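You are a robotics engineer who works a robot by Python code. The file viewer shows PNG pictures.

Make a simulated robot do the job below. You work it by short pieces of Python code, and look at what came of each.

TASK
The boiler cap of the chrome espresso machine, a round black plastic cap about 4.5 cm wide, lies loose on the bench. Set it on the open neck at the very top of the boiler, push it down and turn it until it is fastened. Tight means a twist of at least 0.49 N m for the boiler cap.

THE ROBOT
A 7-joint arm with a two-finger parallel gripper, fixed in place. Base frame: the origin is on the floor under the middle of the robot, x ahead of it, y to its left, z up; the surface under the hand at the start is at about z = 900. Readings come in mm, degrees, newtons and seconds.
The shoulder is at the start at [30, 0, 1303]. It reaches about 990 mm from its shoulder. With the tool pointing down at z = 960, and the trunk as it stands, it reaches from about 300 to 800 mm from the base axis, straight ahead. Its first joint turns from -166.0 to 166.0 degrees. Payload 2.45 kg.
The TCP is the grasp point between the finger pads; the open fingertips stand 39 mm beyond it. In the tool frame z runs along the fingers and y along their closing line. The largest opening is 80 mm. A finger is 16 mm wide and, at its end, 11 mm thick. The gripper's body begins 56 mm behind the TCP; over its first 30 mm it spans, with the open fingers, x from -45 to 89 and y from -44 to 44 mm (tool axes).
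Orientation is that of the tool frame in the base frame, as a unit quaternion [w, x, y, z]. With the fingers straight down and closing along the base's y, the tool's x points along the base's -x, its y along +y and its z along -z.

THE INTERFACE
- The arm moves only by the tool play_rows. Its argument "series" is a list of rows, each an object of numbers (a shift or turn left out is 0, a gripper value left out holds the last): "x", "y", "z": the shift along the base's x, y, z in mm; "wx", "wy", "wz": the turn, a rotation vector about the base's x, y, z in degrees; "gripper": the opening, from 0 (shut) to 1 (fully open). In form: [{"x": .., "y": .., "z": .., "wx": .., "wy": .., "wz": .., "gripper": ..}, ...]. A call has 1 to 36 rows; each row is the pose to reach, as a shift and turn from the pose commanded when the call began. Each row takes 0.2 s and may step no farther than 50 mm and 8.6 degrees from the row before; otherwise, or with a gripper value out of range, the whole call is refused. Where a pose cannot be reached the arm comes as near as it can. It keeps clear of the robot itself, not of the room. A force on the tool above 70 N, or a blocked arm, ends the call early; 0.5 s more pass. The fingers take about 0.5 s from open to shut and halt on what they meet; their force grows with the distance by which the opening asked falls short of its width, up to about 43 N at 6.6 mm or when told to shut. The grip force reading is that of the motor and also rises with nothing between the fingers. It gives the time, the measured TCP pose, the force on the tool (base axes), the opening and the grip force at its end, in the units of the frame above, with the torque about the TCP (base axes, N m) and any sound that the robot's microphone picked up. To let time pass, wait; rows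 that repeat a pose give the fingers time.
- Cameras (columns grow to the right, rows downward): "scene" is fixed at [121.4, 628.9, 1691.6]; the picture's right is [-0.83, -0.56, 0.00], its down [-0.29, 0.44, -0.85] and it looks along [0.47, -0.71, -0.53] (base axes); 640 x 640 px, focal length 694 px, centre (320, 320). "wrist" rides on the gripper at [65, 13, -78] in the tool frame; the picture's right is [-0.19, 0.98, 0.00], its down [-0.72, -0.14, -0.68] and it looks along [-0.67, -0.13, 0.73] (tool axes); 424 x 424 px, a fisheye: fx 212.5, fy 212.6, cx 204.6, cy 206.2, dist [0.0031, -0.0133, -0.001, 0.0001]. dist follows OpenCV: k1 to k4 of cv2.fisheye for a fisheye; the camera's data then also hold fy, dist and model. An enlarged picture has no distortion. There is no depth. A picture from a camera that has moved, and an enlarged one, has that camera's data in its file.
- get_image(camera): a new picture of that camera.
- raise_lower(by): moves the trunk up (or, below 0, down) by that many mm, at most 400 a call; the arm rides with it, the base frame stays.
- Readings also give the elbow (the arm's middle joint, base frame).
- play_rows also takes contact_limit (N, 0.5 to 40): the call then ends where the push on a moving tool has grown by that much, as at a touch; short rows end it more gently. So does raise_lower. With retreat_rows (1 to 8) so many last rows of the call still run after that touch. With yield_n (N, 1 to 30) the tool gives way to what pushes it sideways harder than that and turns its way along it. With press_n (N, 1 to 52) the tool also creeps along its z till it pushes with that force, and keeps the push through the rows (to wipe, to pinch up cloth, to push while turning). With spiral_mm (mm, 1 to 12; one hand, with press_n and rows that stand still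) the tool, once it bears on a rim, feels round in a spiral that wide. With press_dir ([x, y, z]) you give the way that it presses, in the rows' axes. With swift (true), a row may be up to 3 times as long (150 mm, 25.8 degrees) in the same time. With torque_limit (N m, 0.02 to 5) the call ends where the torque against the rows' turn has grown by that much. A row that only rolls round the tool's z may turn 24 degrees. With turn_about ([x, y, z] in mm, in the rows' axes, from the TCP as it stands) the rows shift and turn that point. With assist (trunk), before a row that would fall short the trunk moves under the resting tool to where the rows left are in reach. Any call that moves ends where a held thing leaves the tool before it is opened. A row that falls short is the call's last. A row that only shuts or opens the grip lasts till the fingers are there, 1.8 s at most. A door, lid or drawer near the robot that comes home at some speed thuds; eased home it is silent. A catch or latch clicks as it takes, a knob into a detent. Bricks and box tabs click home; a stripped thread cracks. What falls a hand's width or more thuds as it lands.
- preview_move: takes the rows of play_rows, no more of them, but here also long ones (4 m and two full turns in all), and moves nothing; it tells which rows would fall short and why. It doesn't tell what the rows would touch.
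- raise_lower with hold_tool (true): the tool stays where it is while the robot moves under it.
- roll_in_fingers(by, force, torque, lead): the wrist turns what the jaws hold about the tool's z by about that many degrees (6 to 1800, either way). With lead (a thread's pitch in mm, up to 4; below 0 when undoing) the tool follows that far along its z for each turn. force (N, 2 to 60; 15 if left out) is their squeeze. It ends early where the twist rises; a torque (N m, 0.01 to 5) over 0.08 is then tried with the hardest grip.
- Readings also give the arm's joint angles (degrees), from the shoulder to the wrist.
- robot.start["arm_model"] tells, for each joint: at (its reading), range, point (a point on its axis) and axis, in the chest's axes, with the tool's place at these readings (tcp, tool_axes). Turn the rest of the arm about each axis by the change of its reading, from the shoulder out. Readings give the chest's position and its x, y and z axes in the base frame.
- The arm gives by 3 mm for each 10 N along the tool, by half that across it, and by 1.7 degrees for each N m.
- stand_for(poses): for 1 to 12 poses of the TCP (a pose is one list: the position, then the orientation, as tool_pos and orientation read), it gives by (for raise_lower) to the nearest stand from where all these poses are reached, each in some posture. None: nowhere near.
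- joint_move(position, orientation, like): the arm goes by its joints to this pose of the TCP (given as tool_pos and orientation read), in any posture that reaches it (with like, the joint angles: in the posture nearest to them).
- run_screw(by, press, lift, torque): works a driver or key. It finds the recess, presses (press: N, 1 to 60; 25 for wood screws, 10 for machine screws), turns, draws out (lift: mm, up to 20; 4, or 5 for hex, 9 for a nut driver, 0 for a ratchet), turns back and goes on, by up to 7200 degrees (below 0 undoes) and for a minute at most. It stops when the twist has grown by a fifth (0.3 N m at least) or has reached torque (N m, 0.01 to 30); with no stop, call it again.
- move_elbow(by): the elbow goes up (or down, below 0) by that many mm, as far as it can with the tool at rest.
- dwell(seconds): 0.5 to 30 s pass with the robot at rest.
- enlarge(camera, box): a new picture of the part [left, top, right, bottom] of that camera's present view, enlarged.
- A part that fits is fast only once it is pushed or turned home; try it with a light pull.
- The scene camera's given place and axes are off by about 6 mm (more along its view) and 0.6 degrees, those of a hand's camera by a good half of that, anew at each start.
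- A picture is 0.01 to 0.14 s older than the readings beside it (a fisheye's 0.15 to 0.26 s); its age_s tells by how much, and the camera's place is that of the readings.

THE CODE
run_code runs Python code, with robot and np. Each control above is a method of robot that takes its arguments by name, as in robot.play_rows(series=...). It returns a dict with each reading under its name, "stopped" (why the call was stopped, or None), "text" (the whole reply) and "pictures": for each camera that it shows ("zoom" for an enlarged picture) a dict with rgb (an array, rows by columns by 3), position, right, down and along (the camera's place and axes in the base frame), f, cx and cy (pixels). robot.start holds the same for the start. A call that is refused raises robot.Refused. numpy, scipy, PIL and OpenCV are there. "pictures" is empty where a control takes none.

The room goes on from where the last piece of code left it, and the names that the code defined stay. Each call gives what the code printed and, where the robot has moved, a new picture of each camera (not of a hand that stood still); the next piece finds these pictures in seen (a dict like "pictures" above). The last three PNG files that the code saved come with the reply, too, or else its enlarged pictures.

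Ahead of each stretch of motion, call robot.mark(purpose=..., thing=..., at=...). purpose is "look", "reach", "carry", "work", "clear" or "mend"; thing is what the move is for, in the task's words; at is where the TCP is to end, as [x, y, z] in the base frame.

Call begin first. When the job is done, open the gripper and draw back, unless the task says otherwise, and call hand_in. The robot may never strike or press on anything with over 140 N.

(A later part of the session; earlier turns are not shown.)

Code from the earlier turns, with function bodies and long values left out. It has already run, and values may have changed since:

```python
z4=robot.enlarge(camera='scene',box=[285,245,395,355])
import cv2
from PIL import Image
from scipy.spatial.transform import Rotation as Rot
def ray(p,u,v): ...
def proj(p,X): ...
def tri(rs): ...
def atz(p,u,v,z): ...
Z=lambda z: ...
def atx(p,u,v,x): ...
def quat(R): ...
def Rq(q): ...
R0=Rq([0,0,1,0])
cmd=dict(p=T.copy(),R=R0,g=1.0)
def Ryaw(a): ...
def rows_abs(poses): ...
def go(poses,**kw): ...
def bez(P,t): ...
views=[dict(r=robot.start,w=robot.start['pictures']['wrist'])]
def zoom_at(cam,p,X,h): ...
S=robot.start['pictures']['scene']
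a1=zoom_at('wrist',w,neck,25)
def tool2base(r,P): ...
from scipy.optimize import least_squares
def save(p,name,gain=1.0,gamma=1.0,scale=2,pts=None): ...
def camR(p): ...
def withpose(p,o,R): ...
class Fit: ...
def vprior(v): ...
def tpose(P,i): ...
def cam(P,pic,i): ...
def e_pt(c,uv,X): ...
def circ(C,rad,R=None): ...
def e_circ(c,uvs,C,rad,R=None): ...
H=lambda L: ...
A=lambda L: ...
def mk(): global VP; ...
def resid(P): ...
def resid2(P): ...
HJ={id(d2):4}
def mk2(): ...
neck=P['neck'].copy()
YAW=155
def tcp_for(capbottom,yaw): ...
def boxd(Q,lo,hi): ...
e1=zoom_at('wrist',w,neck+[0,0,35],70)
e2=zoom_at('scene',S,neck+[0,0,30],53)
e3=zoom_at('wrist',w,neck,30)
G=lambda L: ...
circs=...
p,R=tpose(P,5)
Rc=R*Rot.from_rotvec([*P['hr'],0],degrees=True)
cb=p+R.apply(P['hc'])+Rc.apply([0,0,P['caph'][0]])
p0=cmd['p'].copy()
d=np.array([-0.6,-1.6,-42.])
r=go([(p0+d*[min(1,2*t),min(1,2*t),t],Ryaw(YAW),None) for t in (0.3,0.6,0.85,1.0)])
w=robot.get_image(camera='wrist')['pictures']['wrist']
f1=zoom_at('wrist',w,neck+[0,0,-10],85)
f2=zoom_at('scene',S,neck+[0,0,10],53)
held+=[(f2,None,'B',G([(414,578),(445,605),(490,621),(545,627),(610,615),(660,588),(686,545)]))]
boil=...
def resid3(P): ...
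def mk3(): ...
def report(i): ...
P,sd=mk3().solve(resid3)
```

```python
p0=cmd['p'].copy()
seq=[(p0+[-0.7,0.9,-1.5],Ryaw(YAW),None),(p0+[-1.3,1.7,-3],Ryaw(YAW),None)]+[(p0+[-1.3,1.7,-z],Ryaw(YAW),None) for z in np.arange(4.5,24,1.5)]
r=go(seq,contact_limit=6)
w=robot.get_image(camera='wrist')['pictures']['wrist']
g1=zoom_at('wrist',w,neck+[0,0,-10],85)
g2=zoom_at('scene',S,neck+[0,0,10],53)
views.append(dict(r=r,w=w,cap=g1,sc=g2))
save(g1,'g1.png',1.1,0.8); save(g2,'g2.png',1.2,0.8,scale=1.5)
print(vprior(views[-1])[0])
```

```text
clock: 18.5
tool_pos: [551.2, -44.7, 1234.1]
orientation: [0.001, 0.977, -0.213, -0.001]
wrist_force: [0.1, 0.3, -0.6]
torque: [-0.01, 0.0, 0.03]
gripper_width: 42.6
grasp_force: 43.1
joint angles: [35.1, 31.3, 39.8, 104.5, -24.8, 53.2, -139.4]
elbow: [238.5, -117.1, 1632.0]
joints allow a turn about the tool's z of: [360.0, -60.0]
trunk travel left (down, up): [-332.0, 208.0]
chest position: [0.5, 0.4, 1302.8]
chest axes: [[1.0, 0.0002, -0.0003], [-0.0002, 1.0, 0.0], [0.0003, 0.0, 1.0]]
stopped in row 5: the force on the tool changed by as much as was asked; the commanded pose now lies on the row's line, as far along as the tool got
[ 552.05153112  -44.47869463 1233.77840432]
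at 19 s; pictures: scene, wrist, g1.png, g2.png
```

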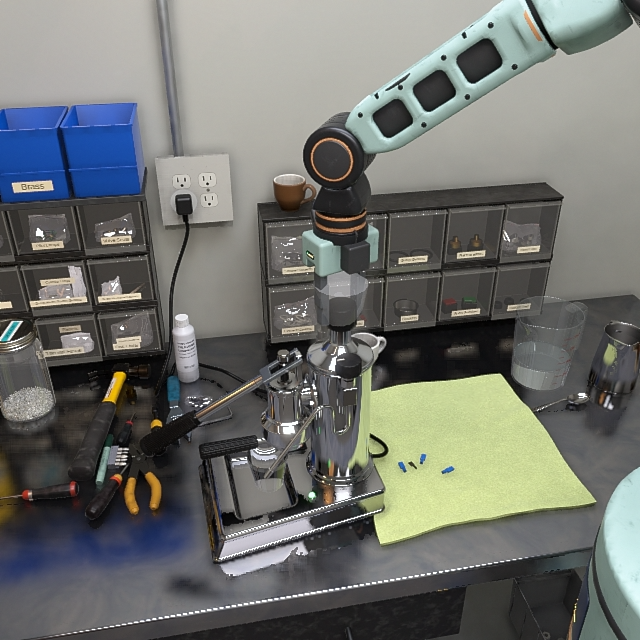

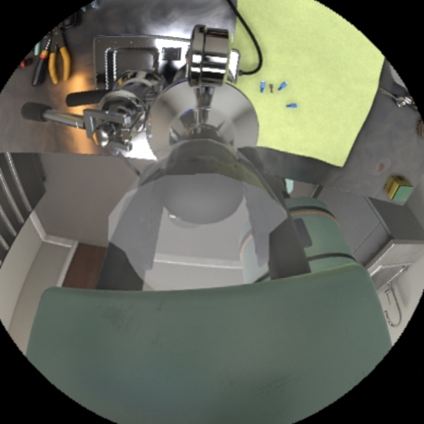

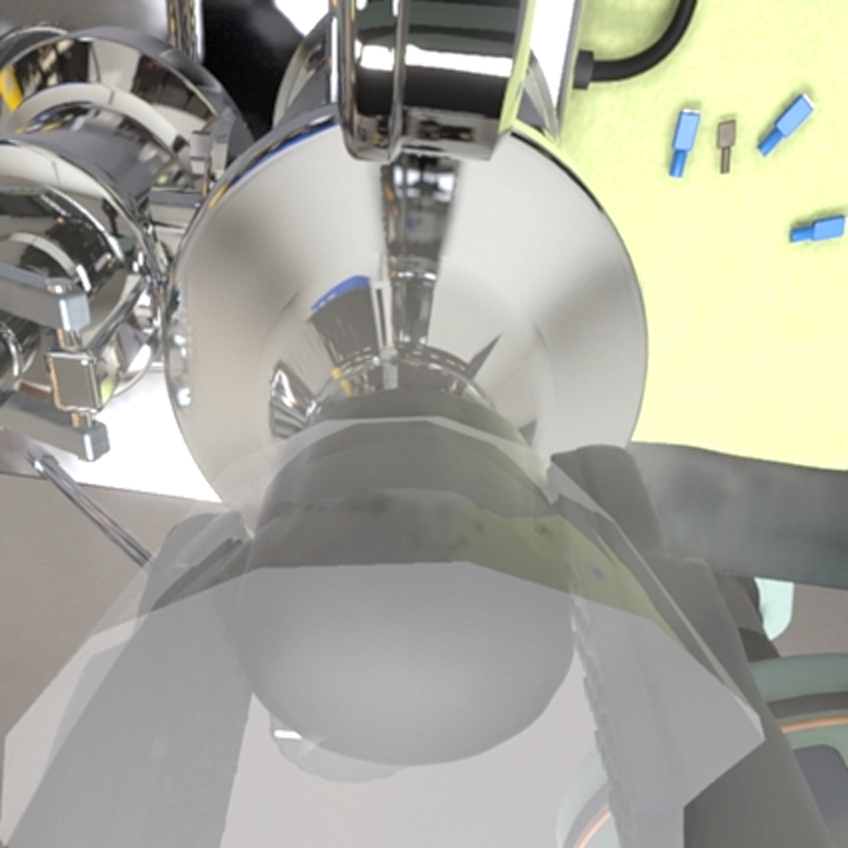

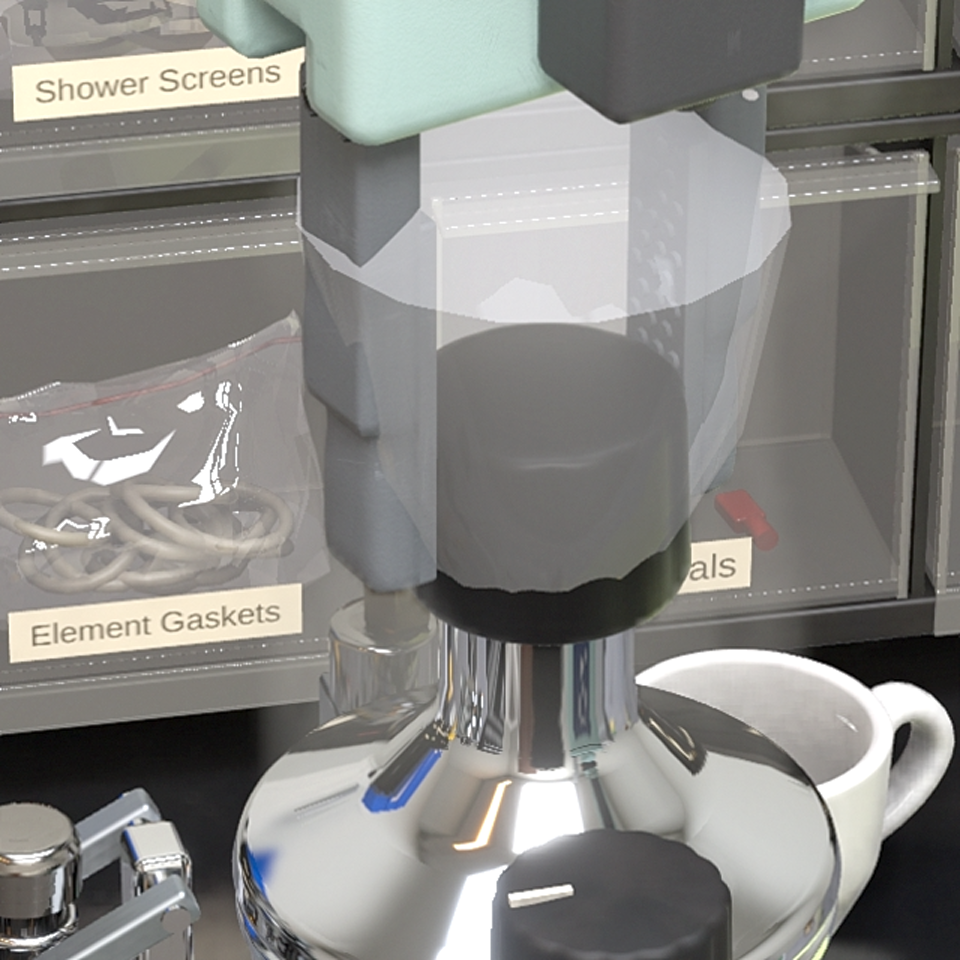

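```python
boil+=[(g1,7,H([(647,355),(636,275),(600,203),(548,154),(633,440),(186,445),(218,498),(170,392)]))]
P,sd=mk3().solve(resid3); report(7)
print([round(float(np.sqrt((a**2).mean())),2) for a in resid3(P)][-4:])
p,R=tpose(P,7); C=p+R.apply(P['hc'])
c=cam(P,g2,None)
pts=np.vstack([proj(c,circ(C+R.apply([0,0,P['caph'][0]]),P['caprb'][0],R)[::8]),proj(c,circ(C,P['capr'][0],R)[::8]),proj(c,circ(P['neck'],P['neckr'][0])[::8])])
save(g2,'g2.png',1.3,0.7,scale=1.5,pts=pts)
c=cam(P,g1,7)
pts=np.vstack([proj(c,circ(C+R.apply([0,0,P['caph'][0]]),P['caprb'][0],R)[::8]),proj(c,circ(C,P['capr'][0],R)[::8]),proj(c,circ(P['neck']-[0,0,P['bh'][0]],P['br'][0])[::4])])
save(g1,'g1.png',1.1,0.8,scale=2,pts=pts)
```

```text
[ 552.26  -45.74 1233.49] [ 552.27  -47.09 1235.4 ] cap bottom [ 548.74  -44.43 1200.34] neck-cb [ 0.39  0.6  -2.52] [-0.0044 -0.0132 -0.9999]
[0.92, 0.7, 1.45, 0.5]
at 19 s; pictures: g2.png, g1.png
```

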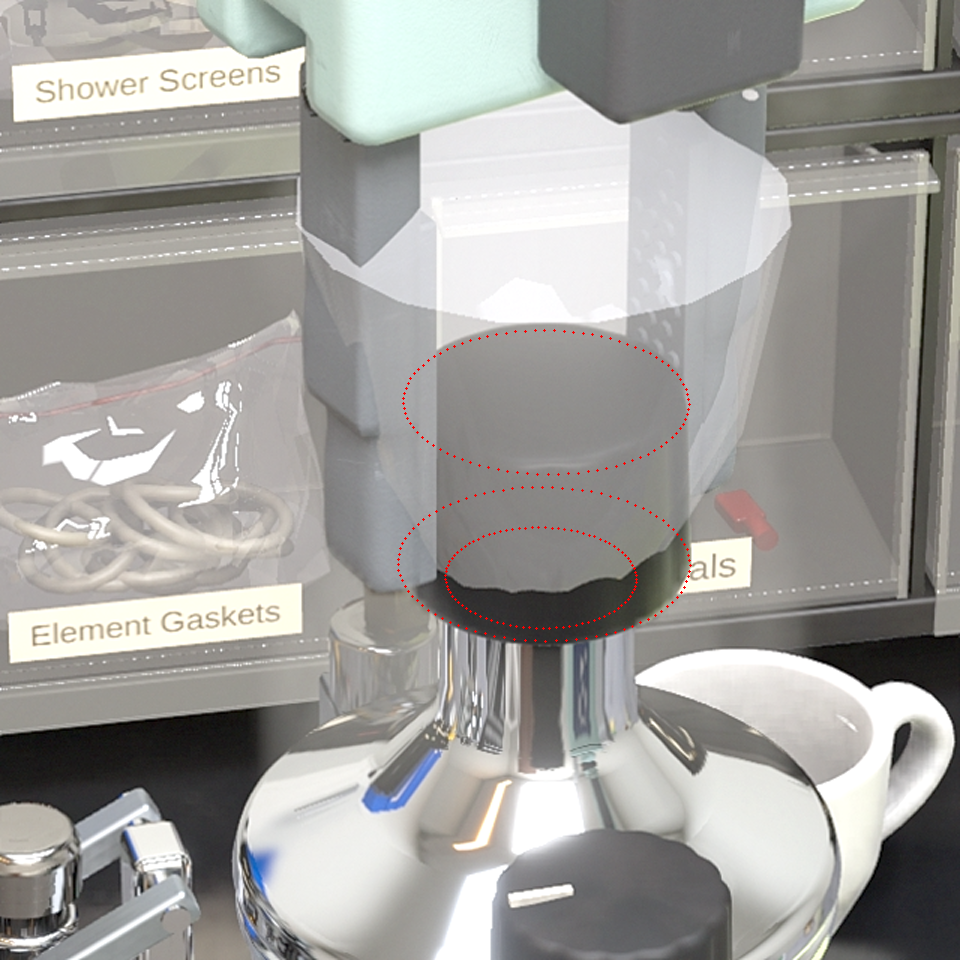

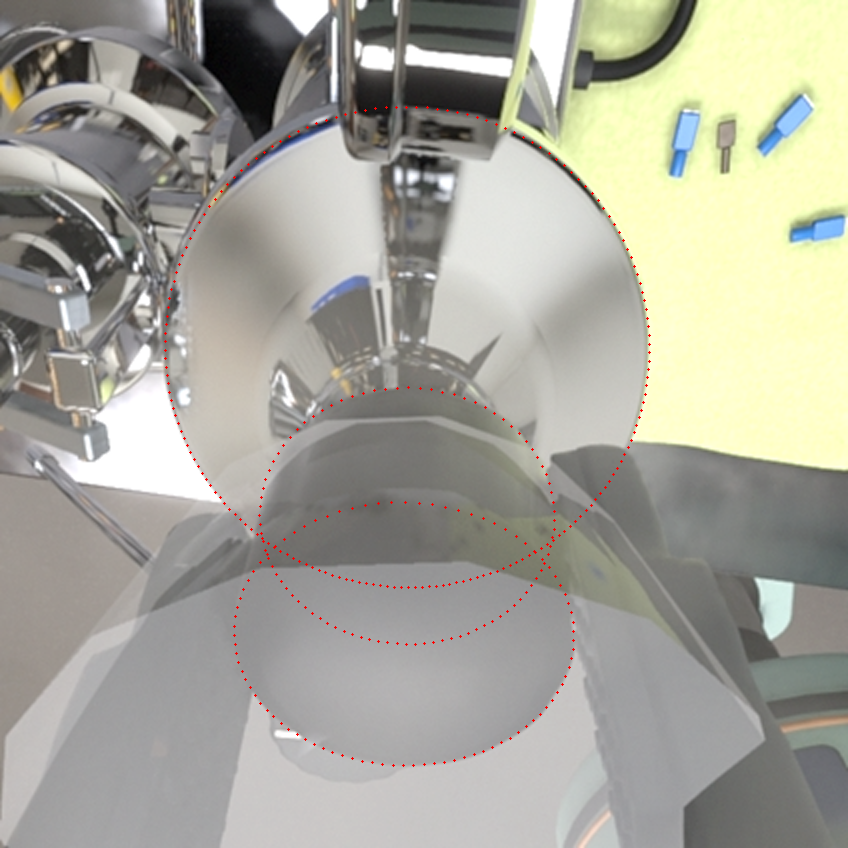

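```python
robot.mark(purpose='work',thing='boiler cap',at=[553,-45,1222])
r=robot.play_rows(series=[dict(x=0,y=0,z=0)]*3,press_n=12,spiral_mm=3)
print(r['text'])
def look(r,tag):
    w=robot.get_image(camera='wrist')['pictures']['wrist']
    a=zoom_at('wrist',w,neck+[0,0,-10],85); b=zoom_at('scene',S,neck+[0,0,10],53)
    v=dict(r=r,w=w,cap=a,sc=b)
    save(a,tag+'1.png',1.1,0.8); save(b,tag+'2.png',1.2,0.8,scale=1.5); print(vprior(v)[0]); return v
v8=look(r,'h')
```

```text
clock: 27.3
tool_pos: [552.2, -44.2, 1222.9]
orientation: [-0.009, 0.975, -0.221, -0.011]
wrist_force: [-0.5, 1.6, 1.7]
mean force: [-0.72, 0.66, 6.83]
torque: [-0.02, 0.03, 0.01]
gripper_width: 42.6
grasp_force: 42.7
joint angles: [35.3, 33.0, 39.7, 104.1, -24.1, 53.1, -139.5]
elbow: [244.6, -121.4, 1628.5]
joints allow a turn about the tool's z of: [360.0, -60.0]
the tool went since the first touch: [1.2, 0.7, -10.4]
trunk travel left (down, up): [-332.0, 208.0]
chest position: [0.4, 0.5, 1302.7]
chest axes: [[1.0, 0.0001, -0.0001], [-0.0001, 1.0, -0.0001], [0.0001, 0.0001, 1.0]]
stopped in row 3: it sank and bears again, or is held from two sides; the commanded pose is now the measured one
[ 552.19208574  -43.82236364 1222.90372253]
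at 27 s; pictures: scene, wrist, h1.png, h2.png
```

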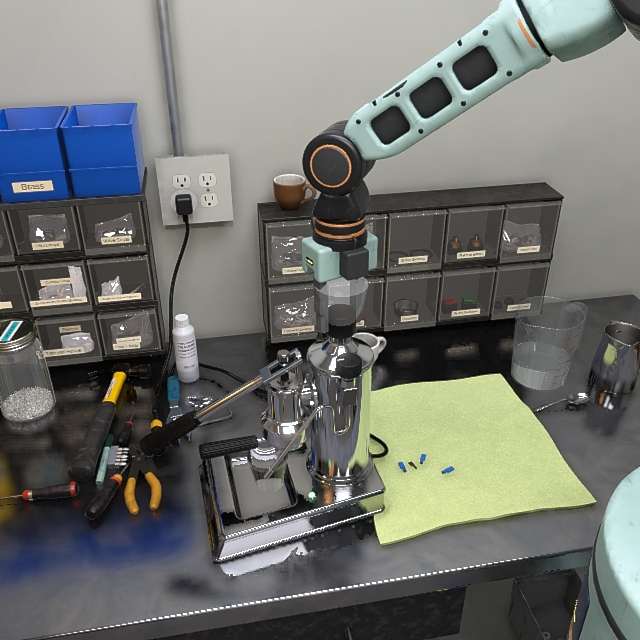

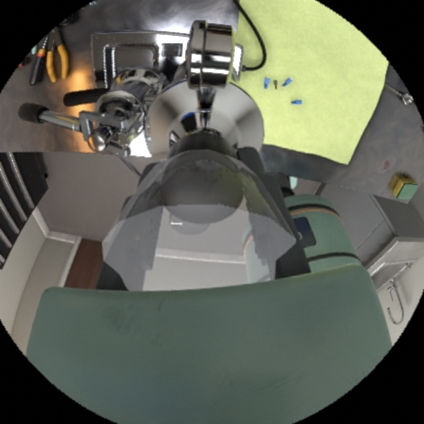

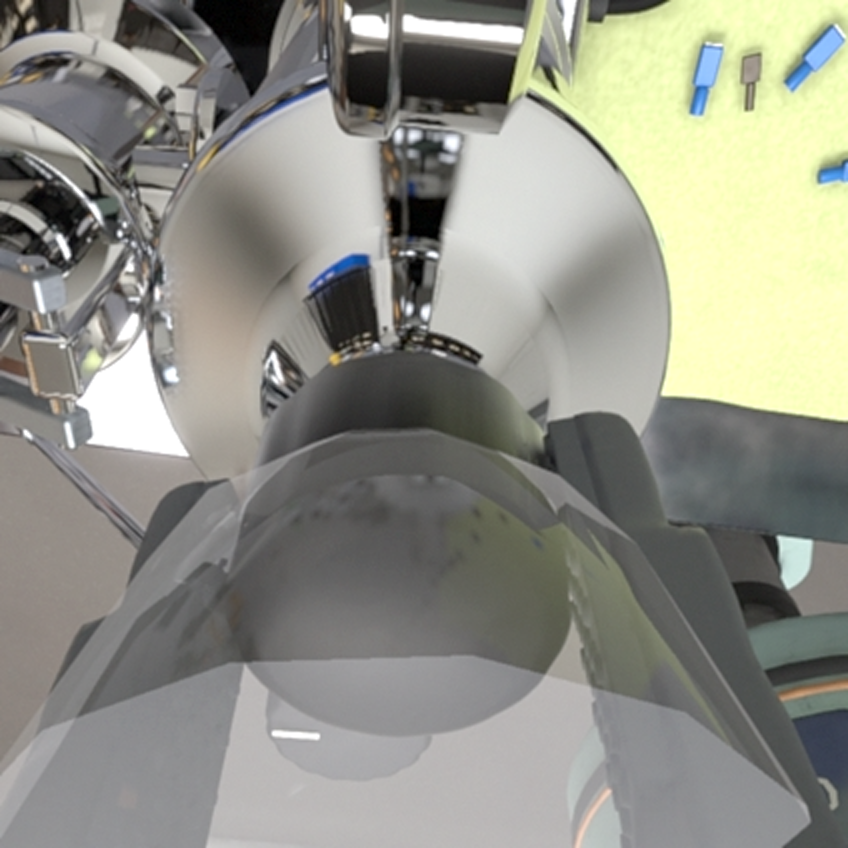

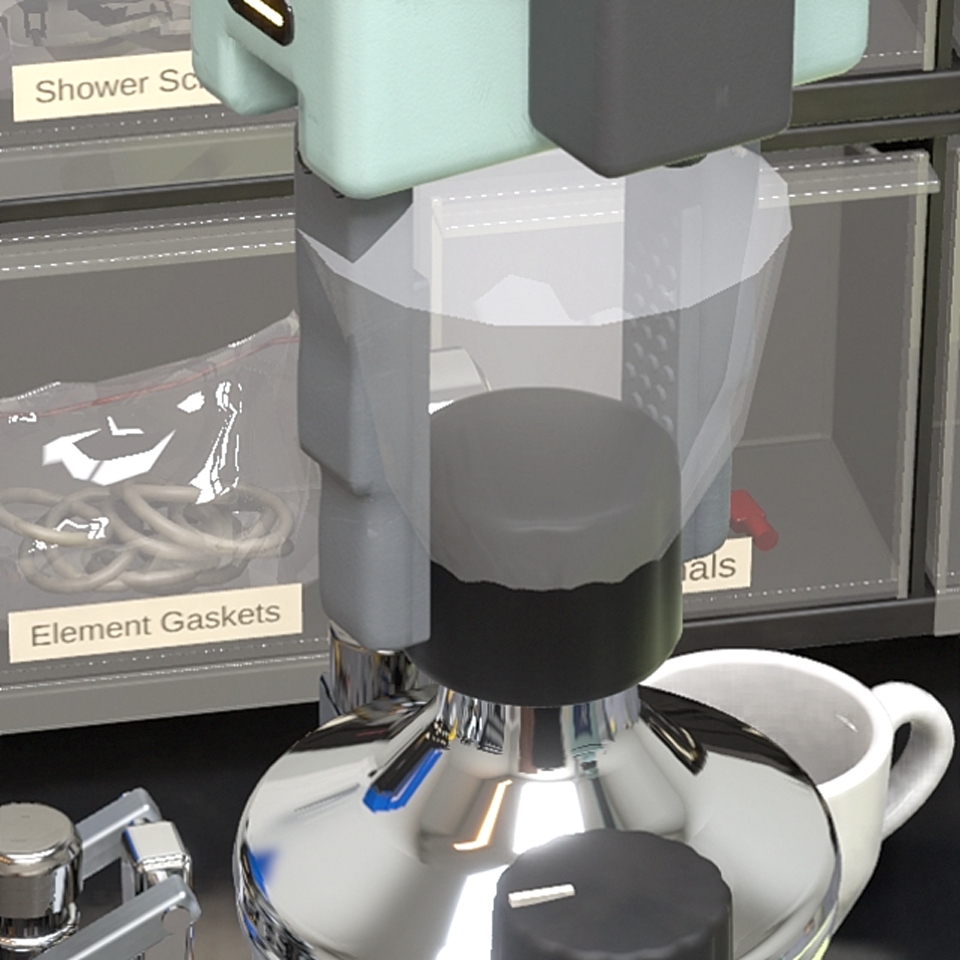

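```python
pc,Rc=vprior(v8); print(Rc.apply([0,0,1]))
def yaw_of(R):
    a=(R*R0.inv()).apply([1,0,0]); return np.degrees(np.arctan2(a[1],a[0]))
y0=yaw_of(Rc); tilt=(Ryaw(y0)*Rc.inv()).as_rotvec(degrees=True); print(y0,tilt)
hp=np.array([-3.8,-0.15,28.])
rows=[]
for k in range(1,13):
    Rr=Rot.from_euler('z',-8*k,degrees=True)*Rot.from_rotvec(tilt*min(1,k/2),degrees=True)
    wv=Rr.as_rotvec(degrees=True); rows.append(dict(wx=float(wv[0]),wy=float(wv[1]),wz=float(wv[2])))
robot.mark(purpose='work',thing='boiler cap',at=[549,-44,1219])
r=robot.play_rows(series=rows,press_n=12,torque_limit=0.3,turn_about=[float(a) for a in Rc.apply(hp)])
print(r['text']); v9=look(r,'i'); print(yaw_of(vprior(v9)[1]),vprior(v9)[1].apply([0,0,1]),vprior(v9)[0]+vprior(v9)[1].apply(hp))
```

```text
[-0.0181457   0.02292266 -0.99957255]
154.43194129588525 [-1.3134713  -1.03993091  0.00966721]
clock: 30.2
tool_pos: [547.1, -45.7, 1222.0]
orientation: [0.005, -0.489, 0.872, -0.006]
wrist_force: [-0.9, 1.3, 9.2]
torque: [-0.13, -0.28, 0.07]
gripper_width: 42.6
grasp_force: 42.0
joint angles: [17.7, 27.0, 16.1, 106.4, -10.2, 47.2, -55.0]
elbow: [240.1, -55.3, 1648.8]
joints allow a turn about the tool's z of: [290.0, -160.0]
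trunk travel left (down, up): [-332.0, 208.0]
chest position: [-0.5, -0.4, 1302.9]
chest axes: [[1.0, 0.0001, 0.0003], [-0.0001, 1.0, -0.0001], [-0.0003, 0.0001, 1.0]]
[ 547.25955855  -45.99764779 1221.56313828]
58.53037613537967 [ 0.01410102 -0.00446261 -0.99989062] [ 549.76607149  -42.95984185 1193.58186547]
at 30 s; pictures: scene, wrist, i1.png, i2.png
```

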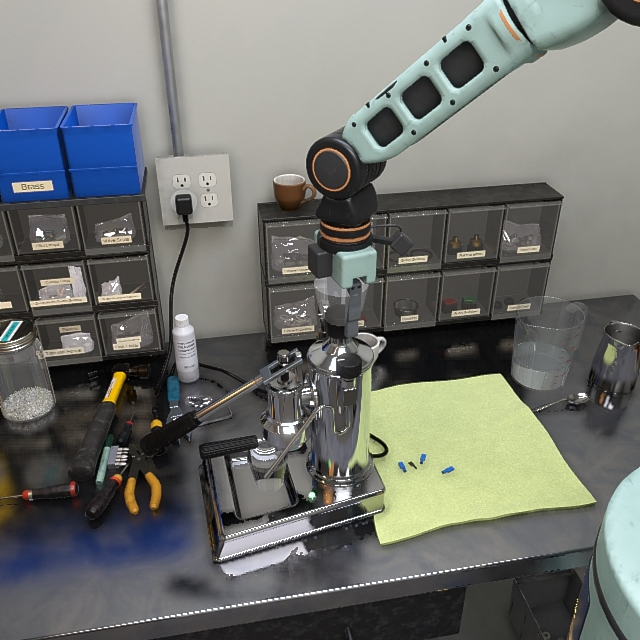

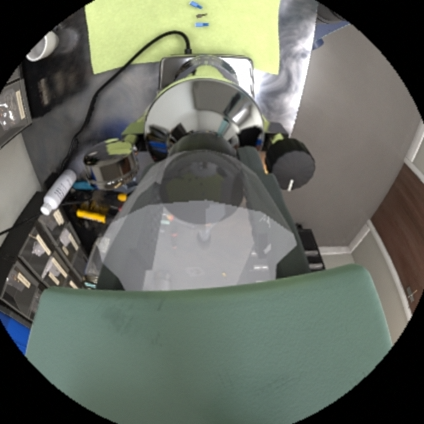

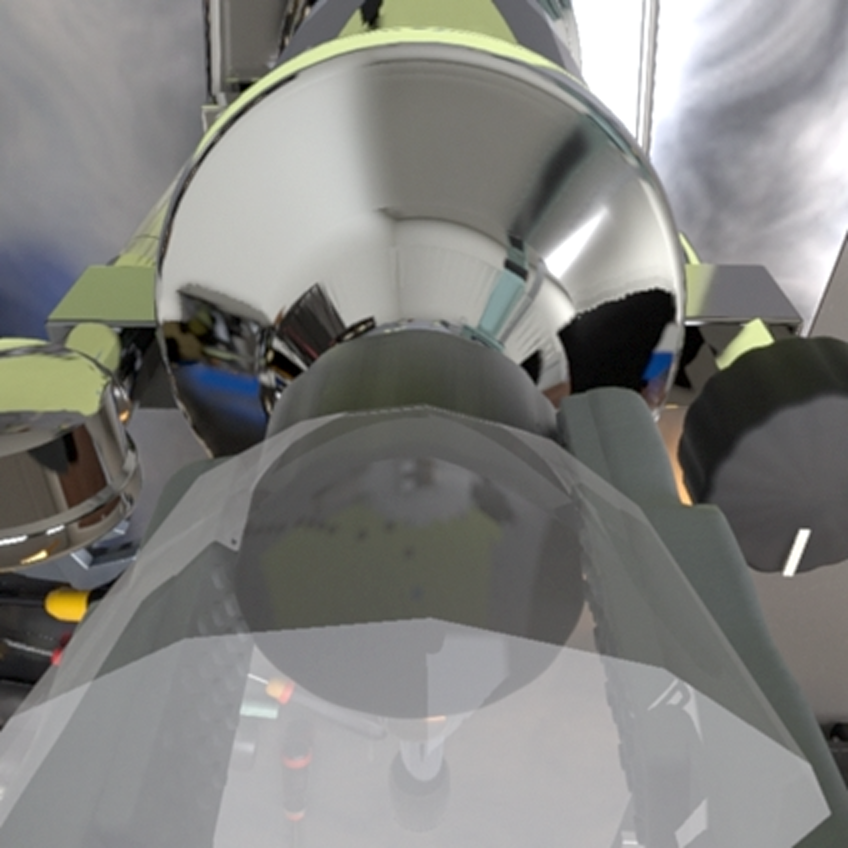

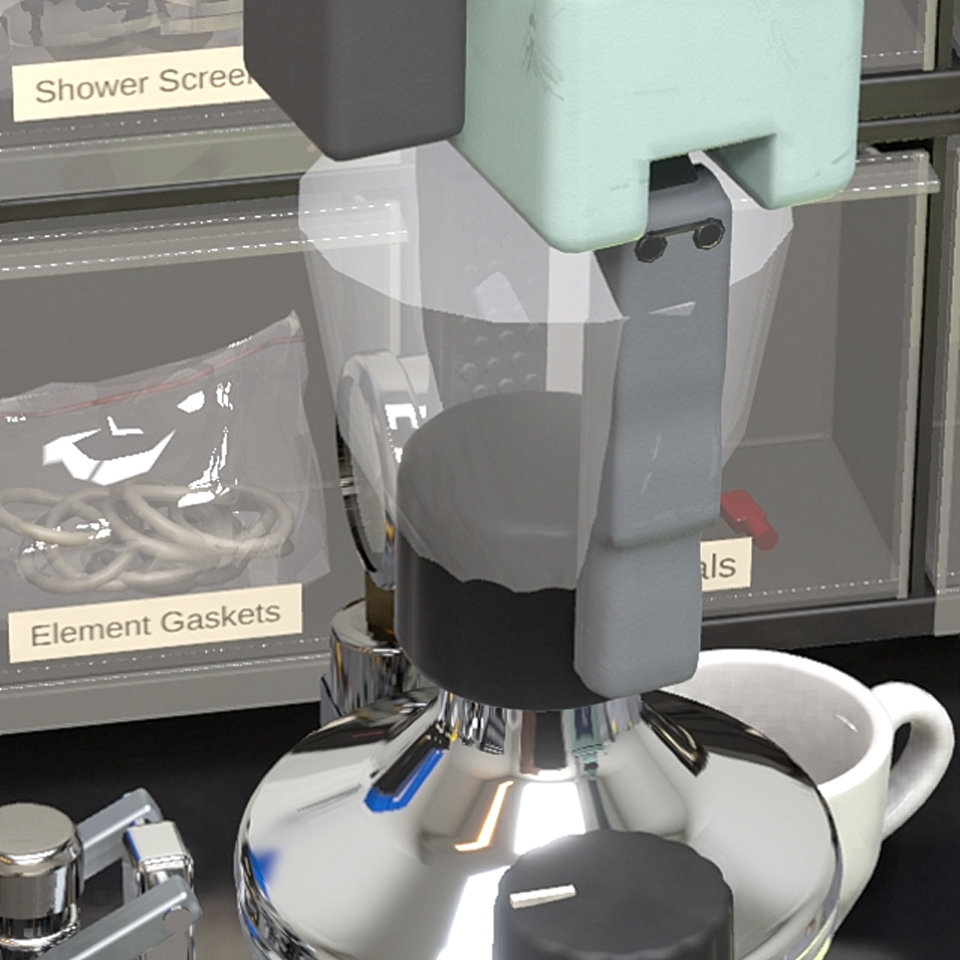

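```python
def turn_rows(angs,tilt=np.zeros(3),nt=3):
    rows=[]
    for k,a in enumerate(angs,1):
        wv=(Rot.from_euler('z',-a,degrees=True)*Rot.from_rotvec(np.array(tilt)*min(1,k/nt),degrees=True)).as_rotvec(degrees=True)
        if a>90 and wv[2]>0: wv=wv*(1-360/np.linalg.norm(wv))
        rows.append(dict(wx=float(wv[0]),wy=float(wv[1]),wz=float(wv[2])))
    return rows
Rc=vprior(v9)[1]
rows=turn_rows(np.cumsum([8]*18+[5]*18),[-0.25,-0.55,0])
r=robot.play_rows(series=rows,press_n=12,torque_limit=0.2,turn_about=[float(a) for a in Rc.apply(hp)])
print(r['text']); v10=look(r,'j')
def st(v):
    p,R=vprior(v); print(yaw_of(R),R.apply([0,0,1]),p+R.apply(hp))
st(v10)
```

```text
clock: 37.9
tool_pos: [551.5, -42.6, 1220.4]
orientation: [-0.005, 0.999, 0.042, -0.004]
wrist_force: [-1.3, 2.5, 10.6]
torque: [-0.14, 0.3, 0.03]
gripper_width: 42.8
grasp_force: 41.9
joint angles: [-24.2, 32.6, -38.6, 104.5, 25.7, 52.5, 149.0]
elbow: [261.6, 80.0, 1627.4]
joints allow a turn about the tool's z of: [50.0, -360.0]
trunk travel left (down, up): [-332.0, 208.0]
chest position: [-0.5, 0.0, 1302.9]
chest axes: [[1.0, -0.0001, 0.0004], [0.0001, 1.0, -0.0004], [-0.0004, 0.0004, 1.0]]
[ 552.22016314  -42.10582812 1220.2307326 ]
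-175.20147514487797 [-0.01031135  0.00989349 -0.99989789] [ 548.13240136  -41.9972075  1192.27110268]
at 38 s; pictures: scene, wrist, j1.png, j2.png
```

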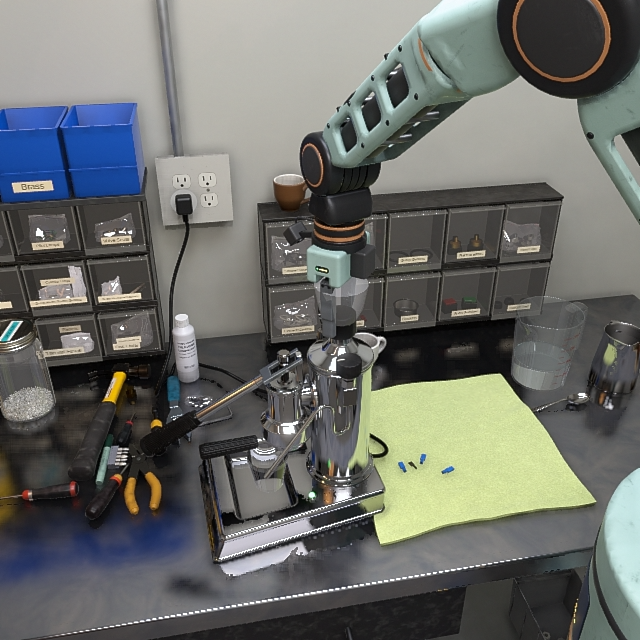

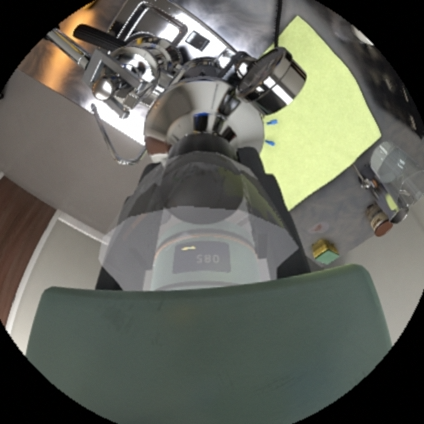

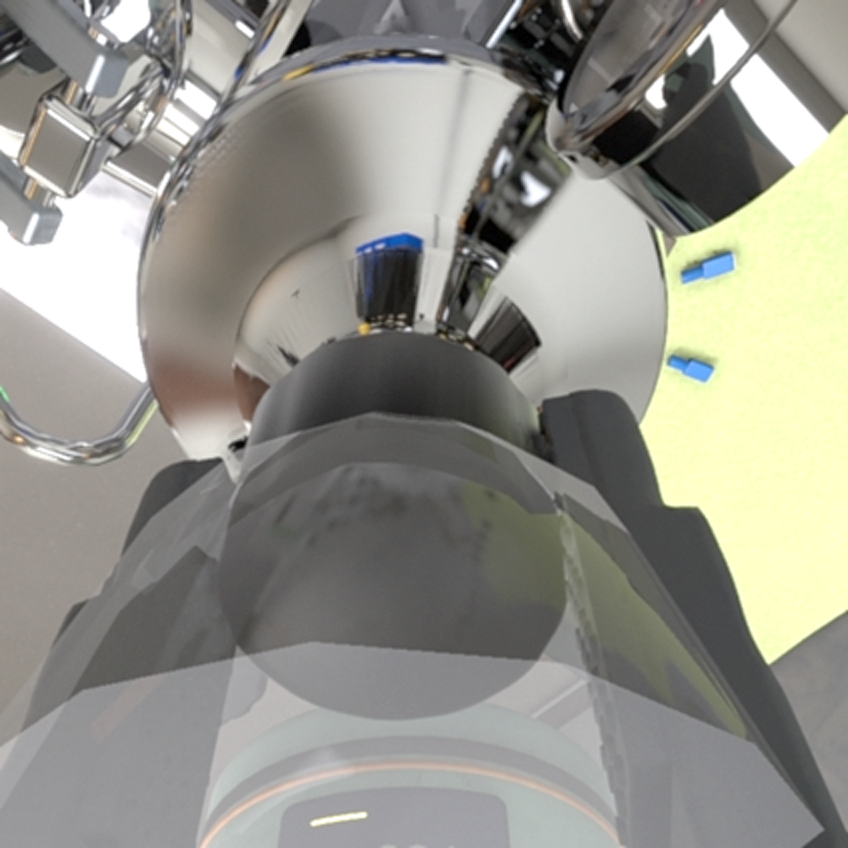

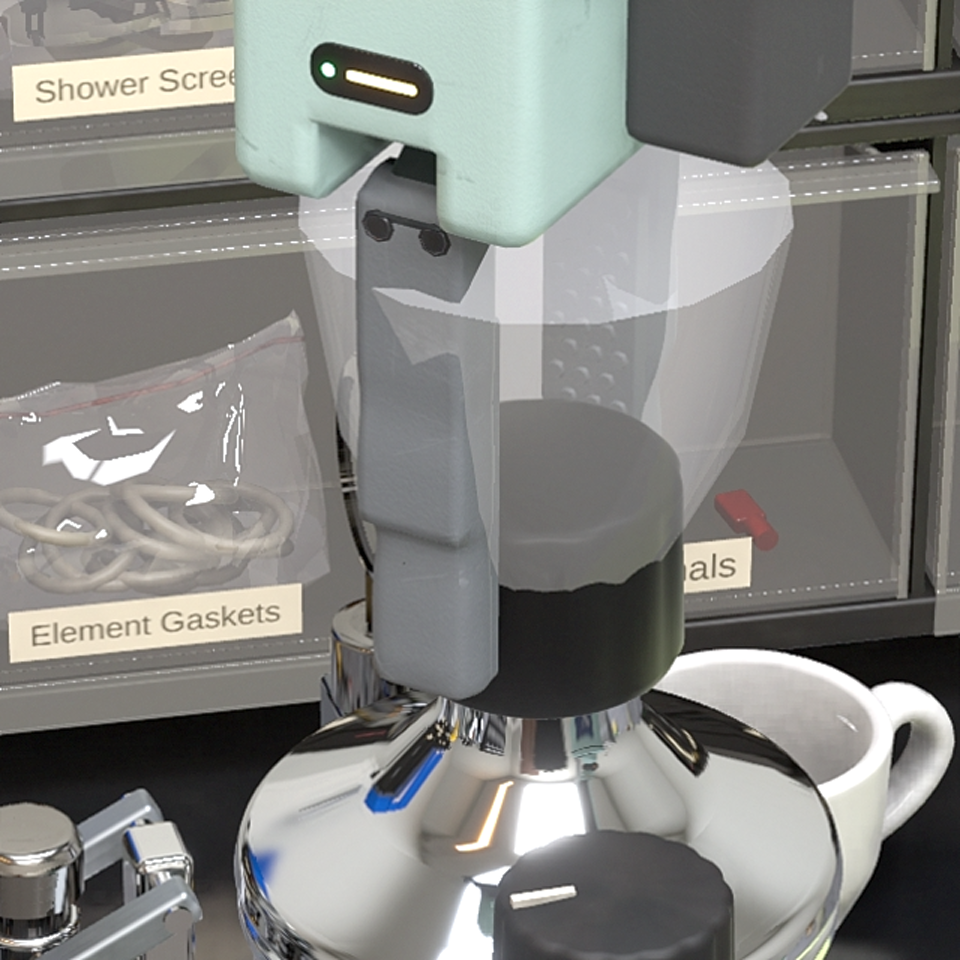

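```python
views+= [v8,v9,v10]; VP=[vprior(v) for v in views]
for i in (8,9,10): P['t%d'%i]=np.zeros(3); P['r%d'%i]=np.zeros(3)
gd=np.linalg.norm((atz(cam(P,v9['cap'],9),143/2,470/2,1184)-P['neck'])[:2]); print('gauge distance',gd)
assert gd>42
Rc=vprior(v10)[1]; sh=Rc.apply([-3.8,-0.15,0])+[0.2,-0.3,0]; sh[2]=3
rows=[dict(z=3.0),dict(z=3.0,gripper=0.66)]
tl=Rot.from_rotvec([-0.7,-0.1,0],degrees=True)
for a in np.linspace(8,330,15):
    wv=(Rot.from_euler('z',a,degrees=True)*tl).as_rotvec(degrees=True)
    if wv[2]<0: wv=wv*(1-360/np.linalg.norm(wv))
    rows.append(dict(x=float(sh[0]),y=float(sh[1]),z=3.0,wx=float(wv[0]),wy=float(wv[1]),wz=float(wv[2])))
robot.mark(purpose='work',thing='boiler cap',at=[549,-43,1220])
r=robot.play_rows(series=rows)
print(r['text']); v11=look(r,'k'); hp=np.array([0,0,28.]); st(v11)
```

```text
gauge distance 40.74356240452369
Traceback (most recent call last):
  File "code27", line 5, in <module>
    assert gd>42
           ^^^^^
AssertionError
at 38 s; pictures: none, as the robot has not moved
```

```python
gz=Z(robot.enlarge(camera='wrist',box=[225,35,320,130])); save(gz,'gz.png',1.1,0.8)
save(Z(z4),'z4.png',1.1,0.9,scale=1.5)
Image.fromarray(cv2.resize(v9['w']['rgb'][120:220,60:160],None,fx=8,fy=8,interpolation=cv2.INTER_CUBIC)).save('v9.png')
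```

```text
at 38 s; pictures: gz.png, z4.png, v9.png
```

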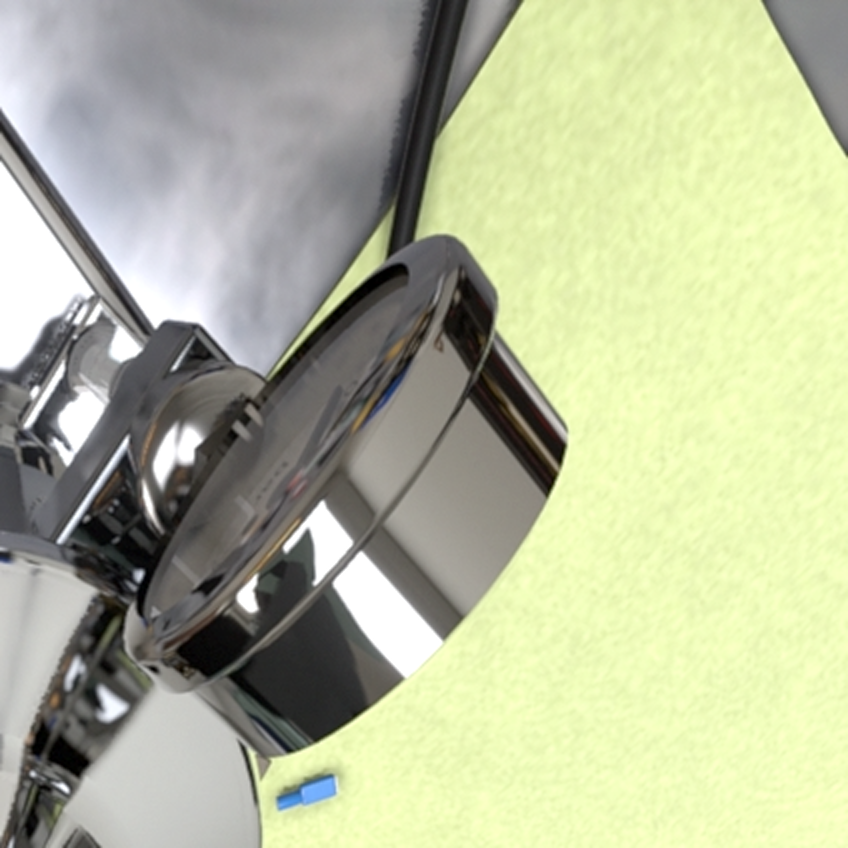

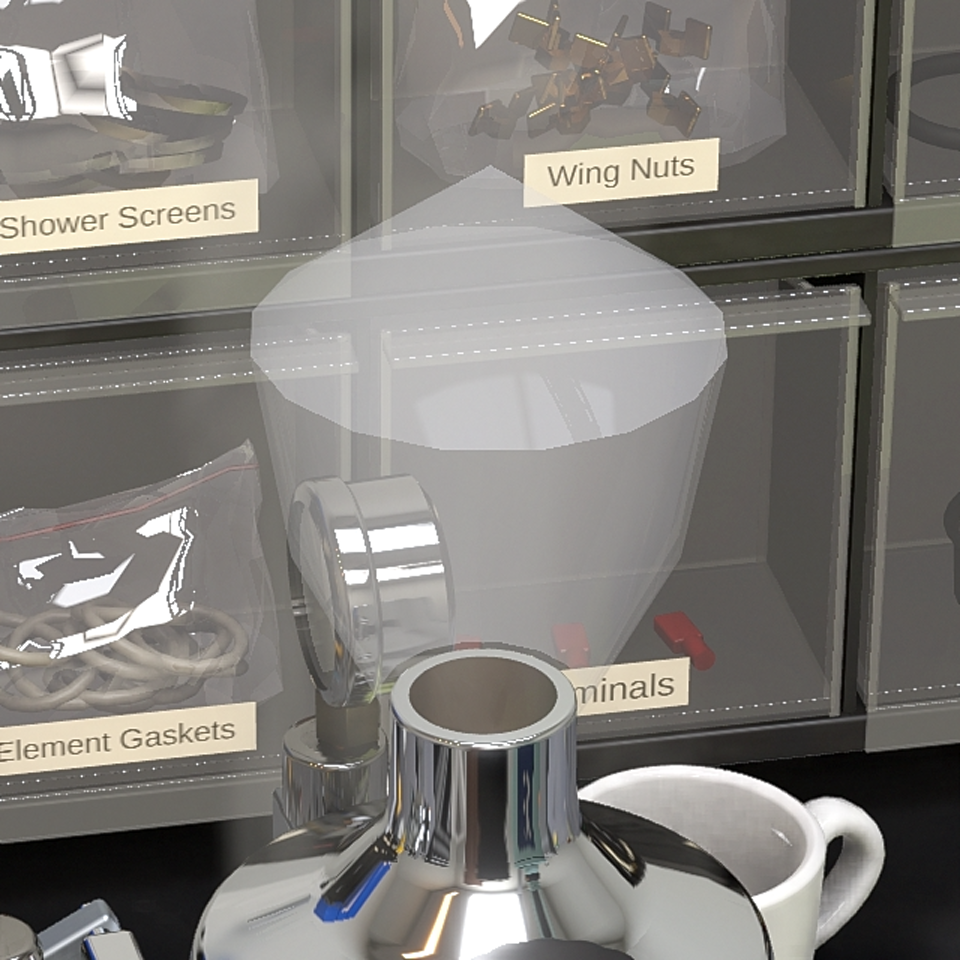

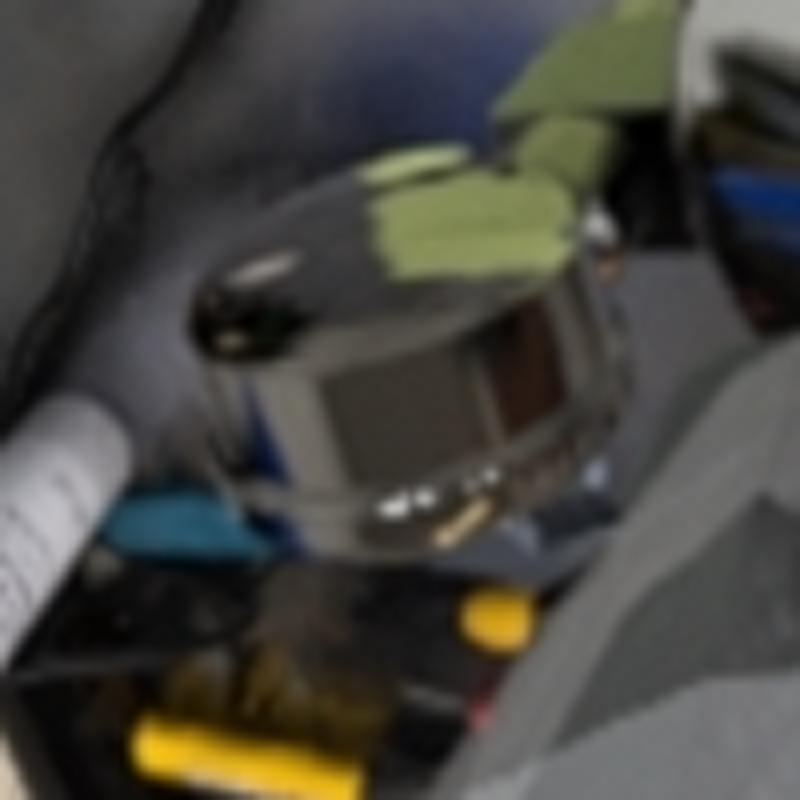

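```python
ob=[(cam(P,gz,10),H([(498,300),(492,345),(465,395),(425,462),(375,527),(320,588),(250,655),(195,690)])),
(cam(P,Z(z4),None),G([(340,477),(358,505),(372,560),(380,620),(379,675)])),
(cam(P,v8['cap'],8),H([(398,20),(398,80),(396,125)])),
(cam(P,v9['cap'],9),H([(5,530),(70,515),(120,488),(139,455)]))]
def f(x):
    R=Rot.from_euler('z',x[4],degrees=True)*Rot.from_euler('y',90,degrees=True)
    return np.concatenate([e_circ(c,uv,x[:3],x[3],R) for c,uv in ob])
s=least_squares(f,[598,-83,1183,19,48]); x=s.x; print(x.round(1),np.abs(s.fun).max())
Q=circ(x[:3],x[3],Rot.from_euler('z',x[4],degrees=True)*Rot.from_euler('y',90,degrees=True))
for zz in (1180,1186,1190,1194,1198): print(zz,np.hypot(*(Q[Q[:,2]>zz,:2]-P['neck'][:2]).T).min().round(1))
```

```text
[ 598.5  -81.6 1180.5   18.6   47.1] 1.3292717716946252
1180 43.7
1186 44.6
1190 46.4
1194 49.5
1198 56.0
at 38 s; pictures: none, as the robot has not moved
```

```python
Rc=vprior(v10)[1]; sh=Rc.apply([-3.8,-0.15,0])+[0.2,-0.3,0]; sh[2]=3
rows=[dict(z=3.0),dict(z=3.0,gripper=0.66)]
tl=Rot.from_rotvec([-0.7,-0.1,0],degrees=True)
for a in np.linspace(8,330,15):
    wv=(Rot.from_euler('z',a,degrees=True)*tl).as_rotvec(degrees=True)
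    if wv[2]<0: wv=wv*(1-360/np.linalg.norm(wv))
    rows.append(dict(x=float(sh[0]),y=float(sh[1]),z=3.0,wx=float(wv[0]),wy=float(wv[1]),wz=float(wv[2])))
robot.mark(purpose='work',thing='boiler cap',at=[549,-43,1220])
r=robot.play_rows(series=rows)
print(r['text']); v11=look(r,'k'); hp=np.array([0,0,28.]); st(v11)
```

```text
clock: 42.3
tool_pos: [549.4, -43.3, 1217.4]
orientation: [0.004, 0.976, -0.218, 0.0]
wrist_force: [0.1, -0.4, -0.2]
torque: [0.0, -0.04, 0.02]
gripper_width: 52.5
grasp_force: 0.1
joint angles: [33.2, 31.8, 37.2, 105.5, -24.6, 50.9, -139.0]
elbow: [244.8, -112.2, 1631.7]
joints allow a turn about the tool's z of: [360.0, -60.0]
trunk travel left (down, up): [-332.0, 208.0]
chest position: [0.3, -0.2, 1303.1]
chest axes: [[1.0, 0.0001, -0.0004], [-0.0001, 1.0, -0.0001], [0.0004, 0.0001, 1.0]]
[ 549.90573499  -43.52428421 1217.51531361]
154.7832094776334 [-0.00155769 -0.0064393  -0.99997805] [ 549.86211972  -43.70458462 1189.5159281 ]
at 42 s; pictures: scene, wrist, k1.png, k2.png
```

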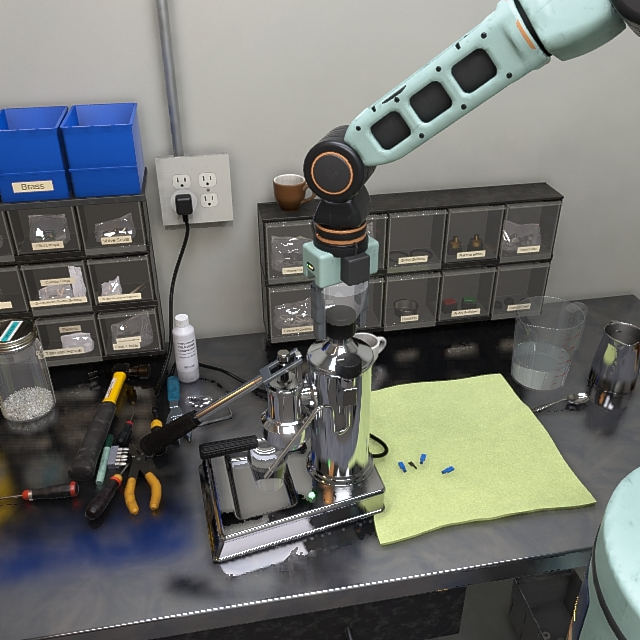

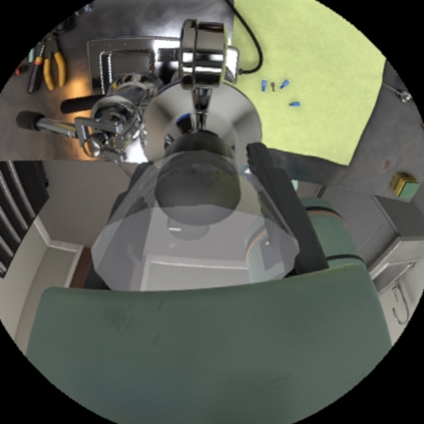

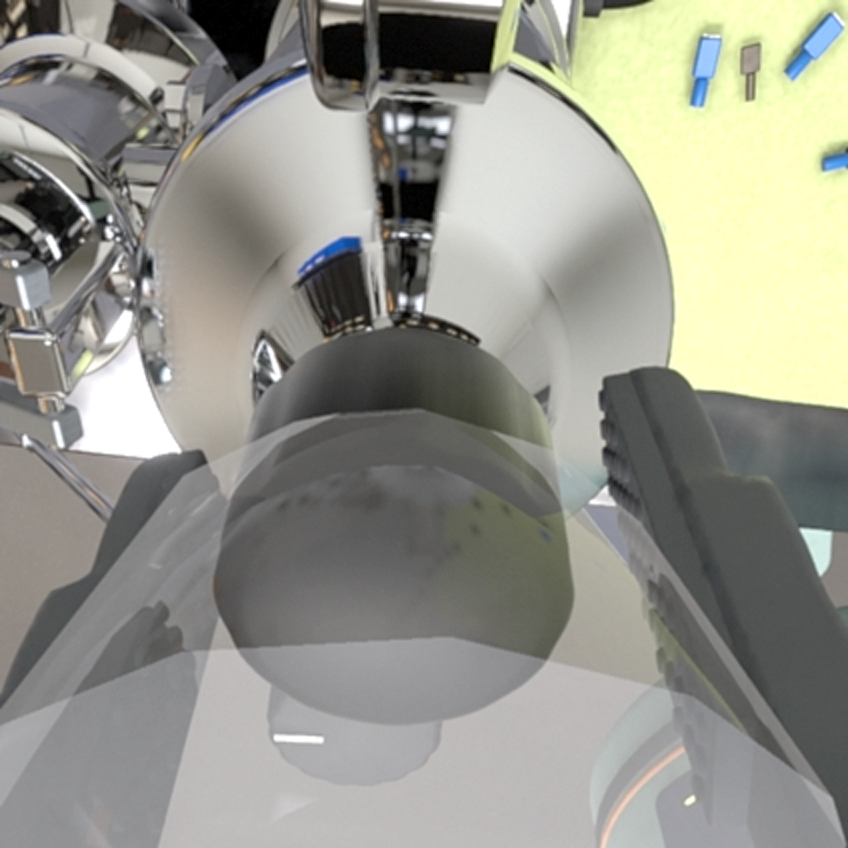

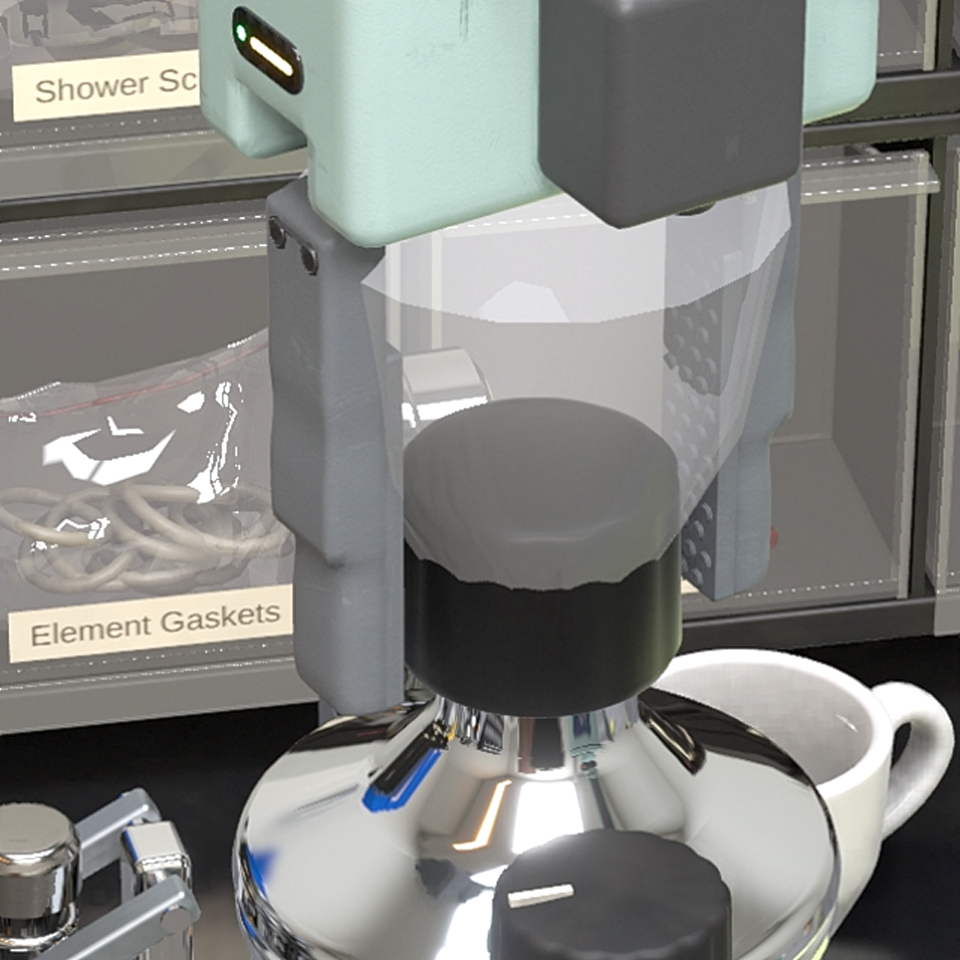

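```python
views.append(v11); VP=[vprior(v) for v in views]; P['t11']=np.zeros(3); P['r11']=np.zeros(3)
c=cam(P,v11['cap'],11)
uvT=H([(214,580),(232,645),(280,693),(340,719),(400,724),(470,709),(535,667),(573,595)]); uvB=H([(400,326),(320,345),(480,346),(265,395),(540,402)])
s=least_squares(lambda x:np.concatenate([e_circ(c,uvT,x,P['capr'][0]),e_circ(c,uvB,x-[0,0,P['caph'][0]],P['caprb'][0])]),[549,-44,1215])
off=s.x-VP[11][0]; print(s.x,off)
dxy=np.clip(off[:2]*0.6,-1,1)
r=robot.play_rows(series=[dict(x=float(dxy[0]),y=float(dxy[1]),z=1.5),dict(x=float(dxy[0]),y=float(dxy[1]),z=1.5,gripper=0.0)])
print(r['wrist_force'],r['torque'],r['gripper_width'],r['grasp_force'],r['stopped'])
if r['grasp_force']>35 and np.hypot(*r['wrist_force'][:2])<8:
    r=robot.play_rows(series=turn_rows(np.cumsum([7]*36)),press_n=12,torque_limit=0.18)
    print(r['text'])
v12=look(r,'l'); st(v12)
```

```text
[ 548.76967514  -41.36845097 1214.70896515] [-1.13605985  2.15583324 -2.80634847]
[1.8, 2.4, 0.1] [-0.01, -0.01, -0.03] 42.3 41.8 None
clock: 49.9
tool_pos: [549.0, -42.3, 1219.6]
orientation: [-0.002, 0.296, 0.955, -0.005]
wrist_force: [-1.4, 4.1, 1.2]
torque: [-0.02, 0.03, -0.28]
gripper_width: 42.3
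grasp_force: 42.7
joint angles: [-1.5, 27.1, -7.6, 105.6, 4.0, 47.9, 26.5]
elbow: [250.3, -1.5, 1648.5]
joints allow a turn about the tool's z of: [190.0, -250.0]
trunk travel left (down, up): [-332.0, 208.0]
chest position: [-0.1, 0.0, 1303.0]
chest axes: [[1.0, 0.0001, 0.0], [-0.0001, 1.0, -0.0003], [0.0, 0.0003, 1.0]]
stopped in row 29: the torque grew by the amount asked; the commanded pose is now the measured one
[ 548.76675286  -42.72144958 1219.14904457]
-34.37964437243523 [-0.00733007 -0.00911132 -0.99993162] [ 548.56151096  -42.97656658 1191.15095908]
at 50 s; pictures: scene, wrist, l1.png, l2.png
```

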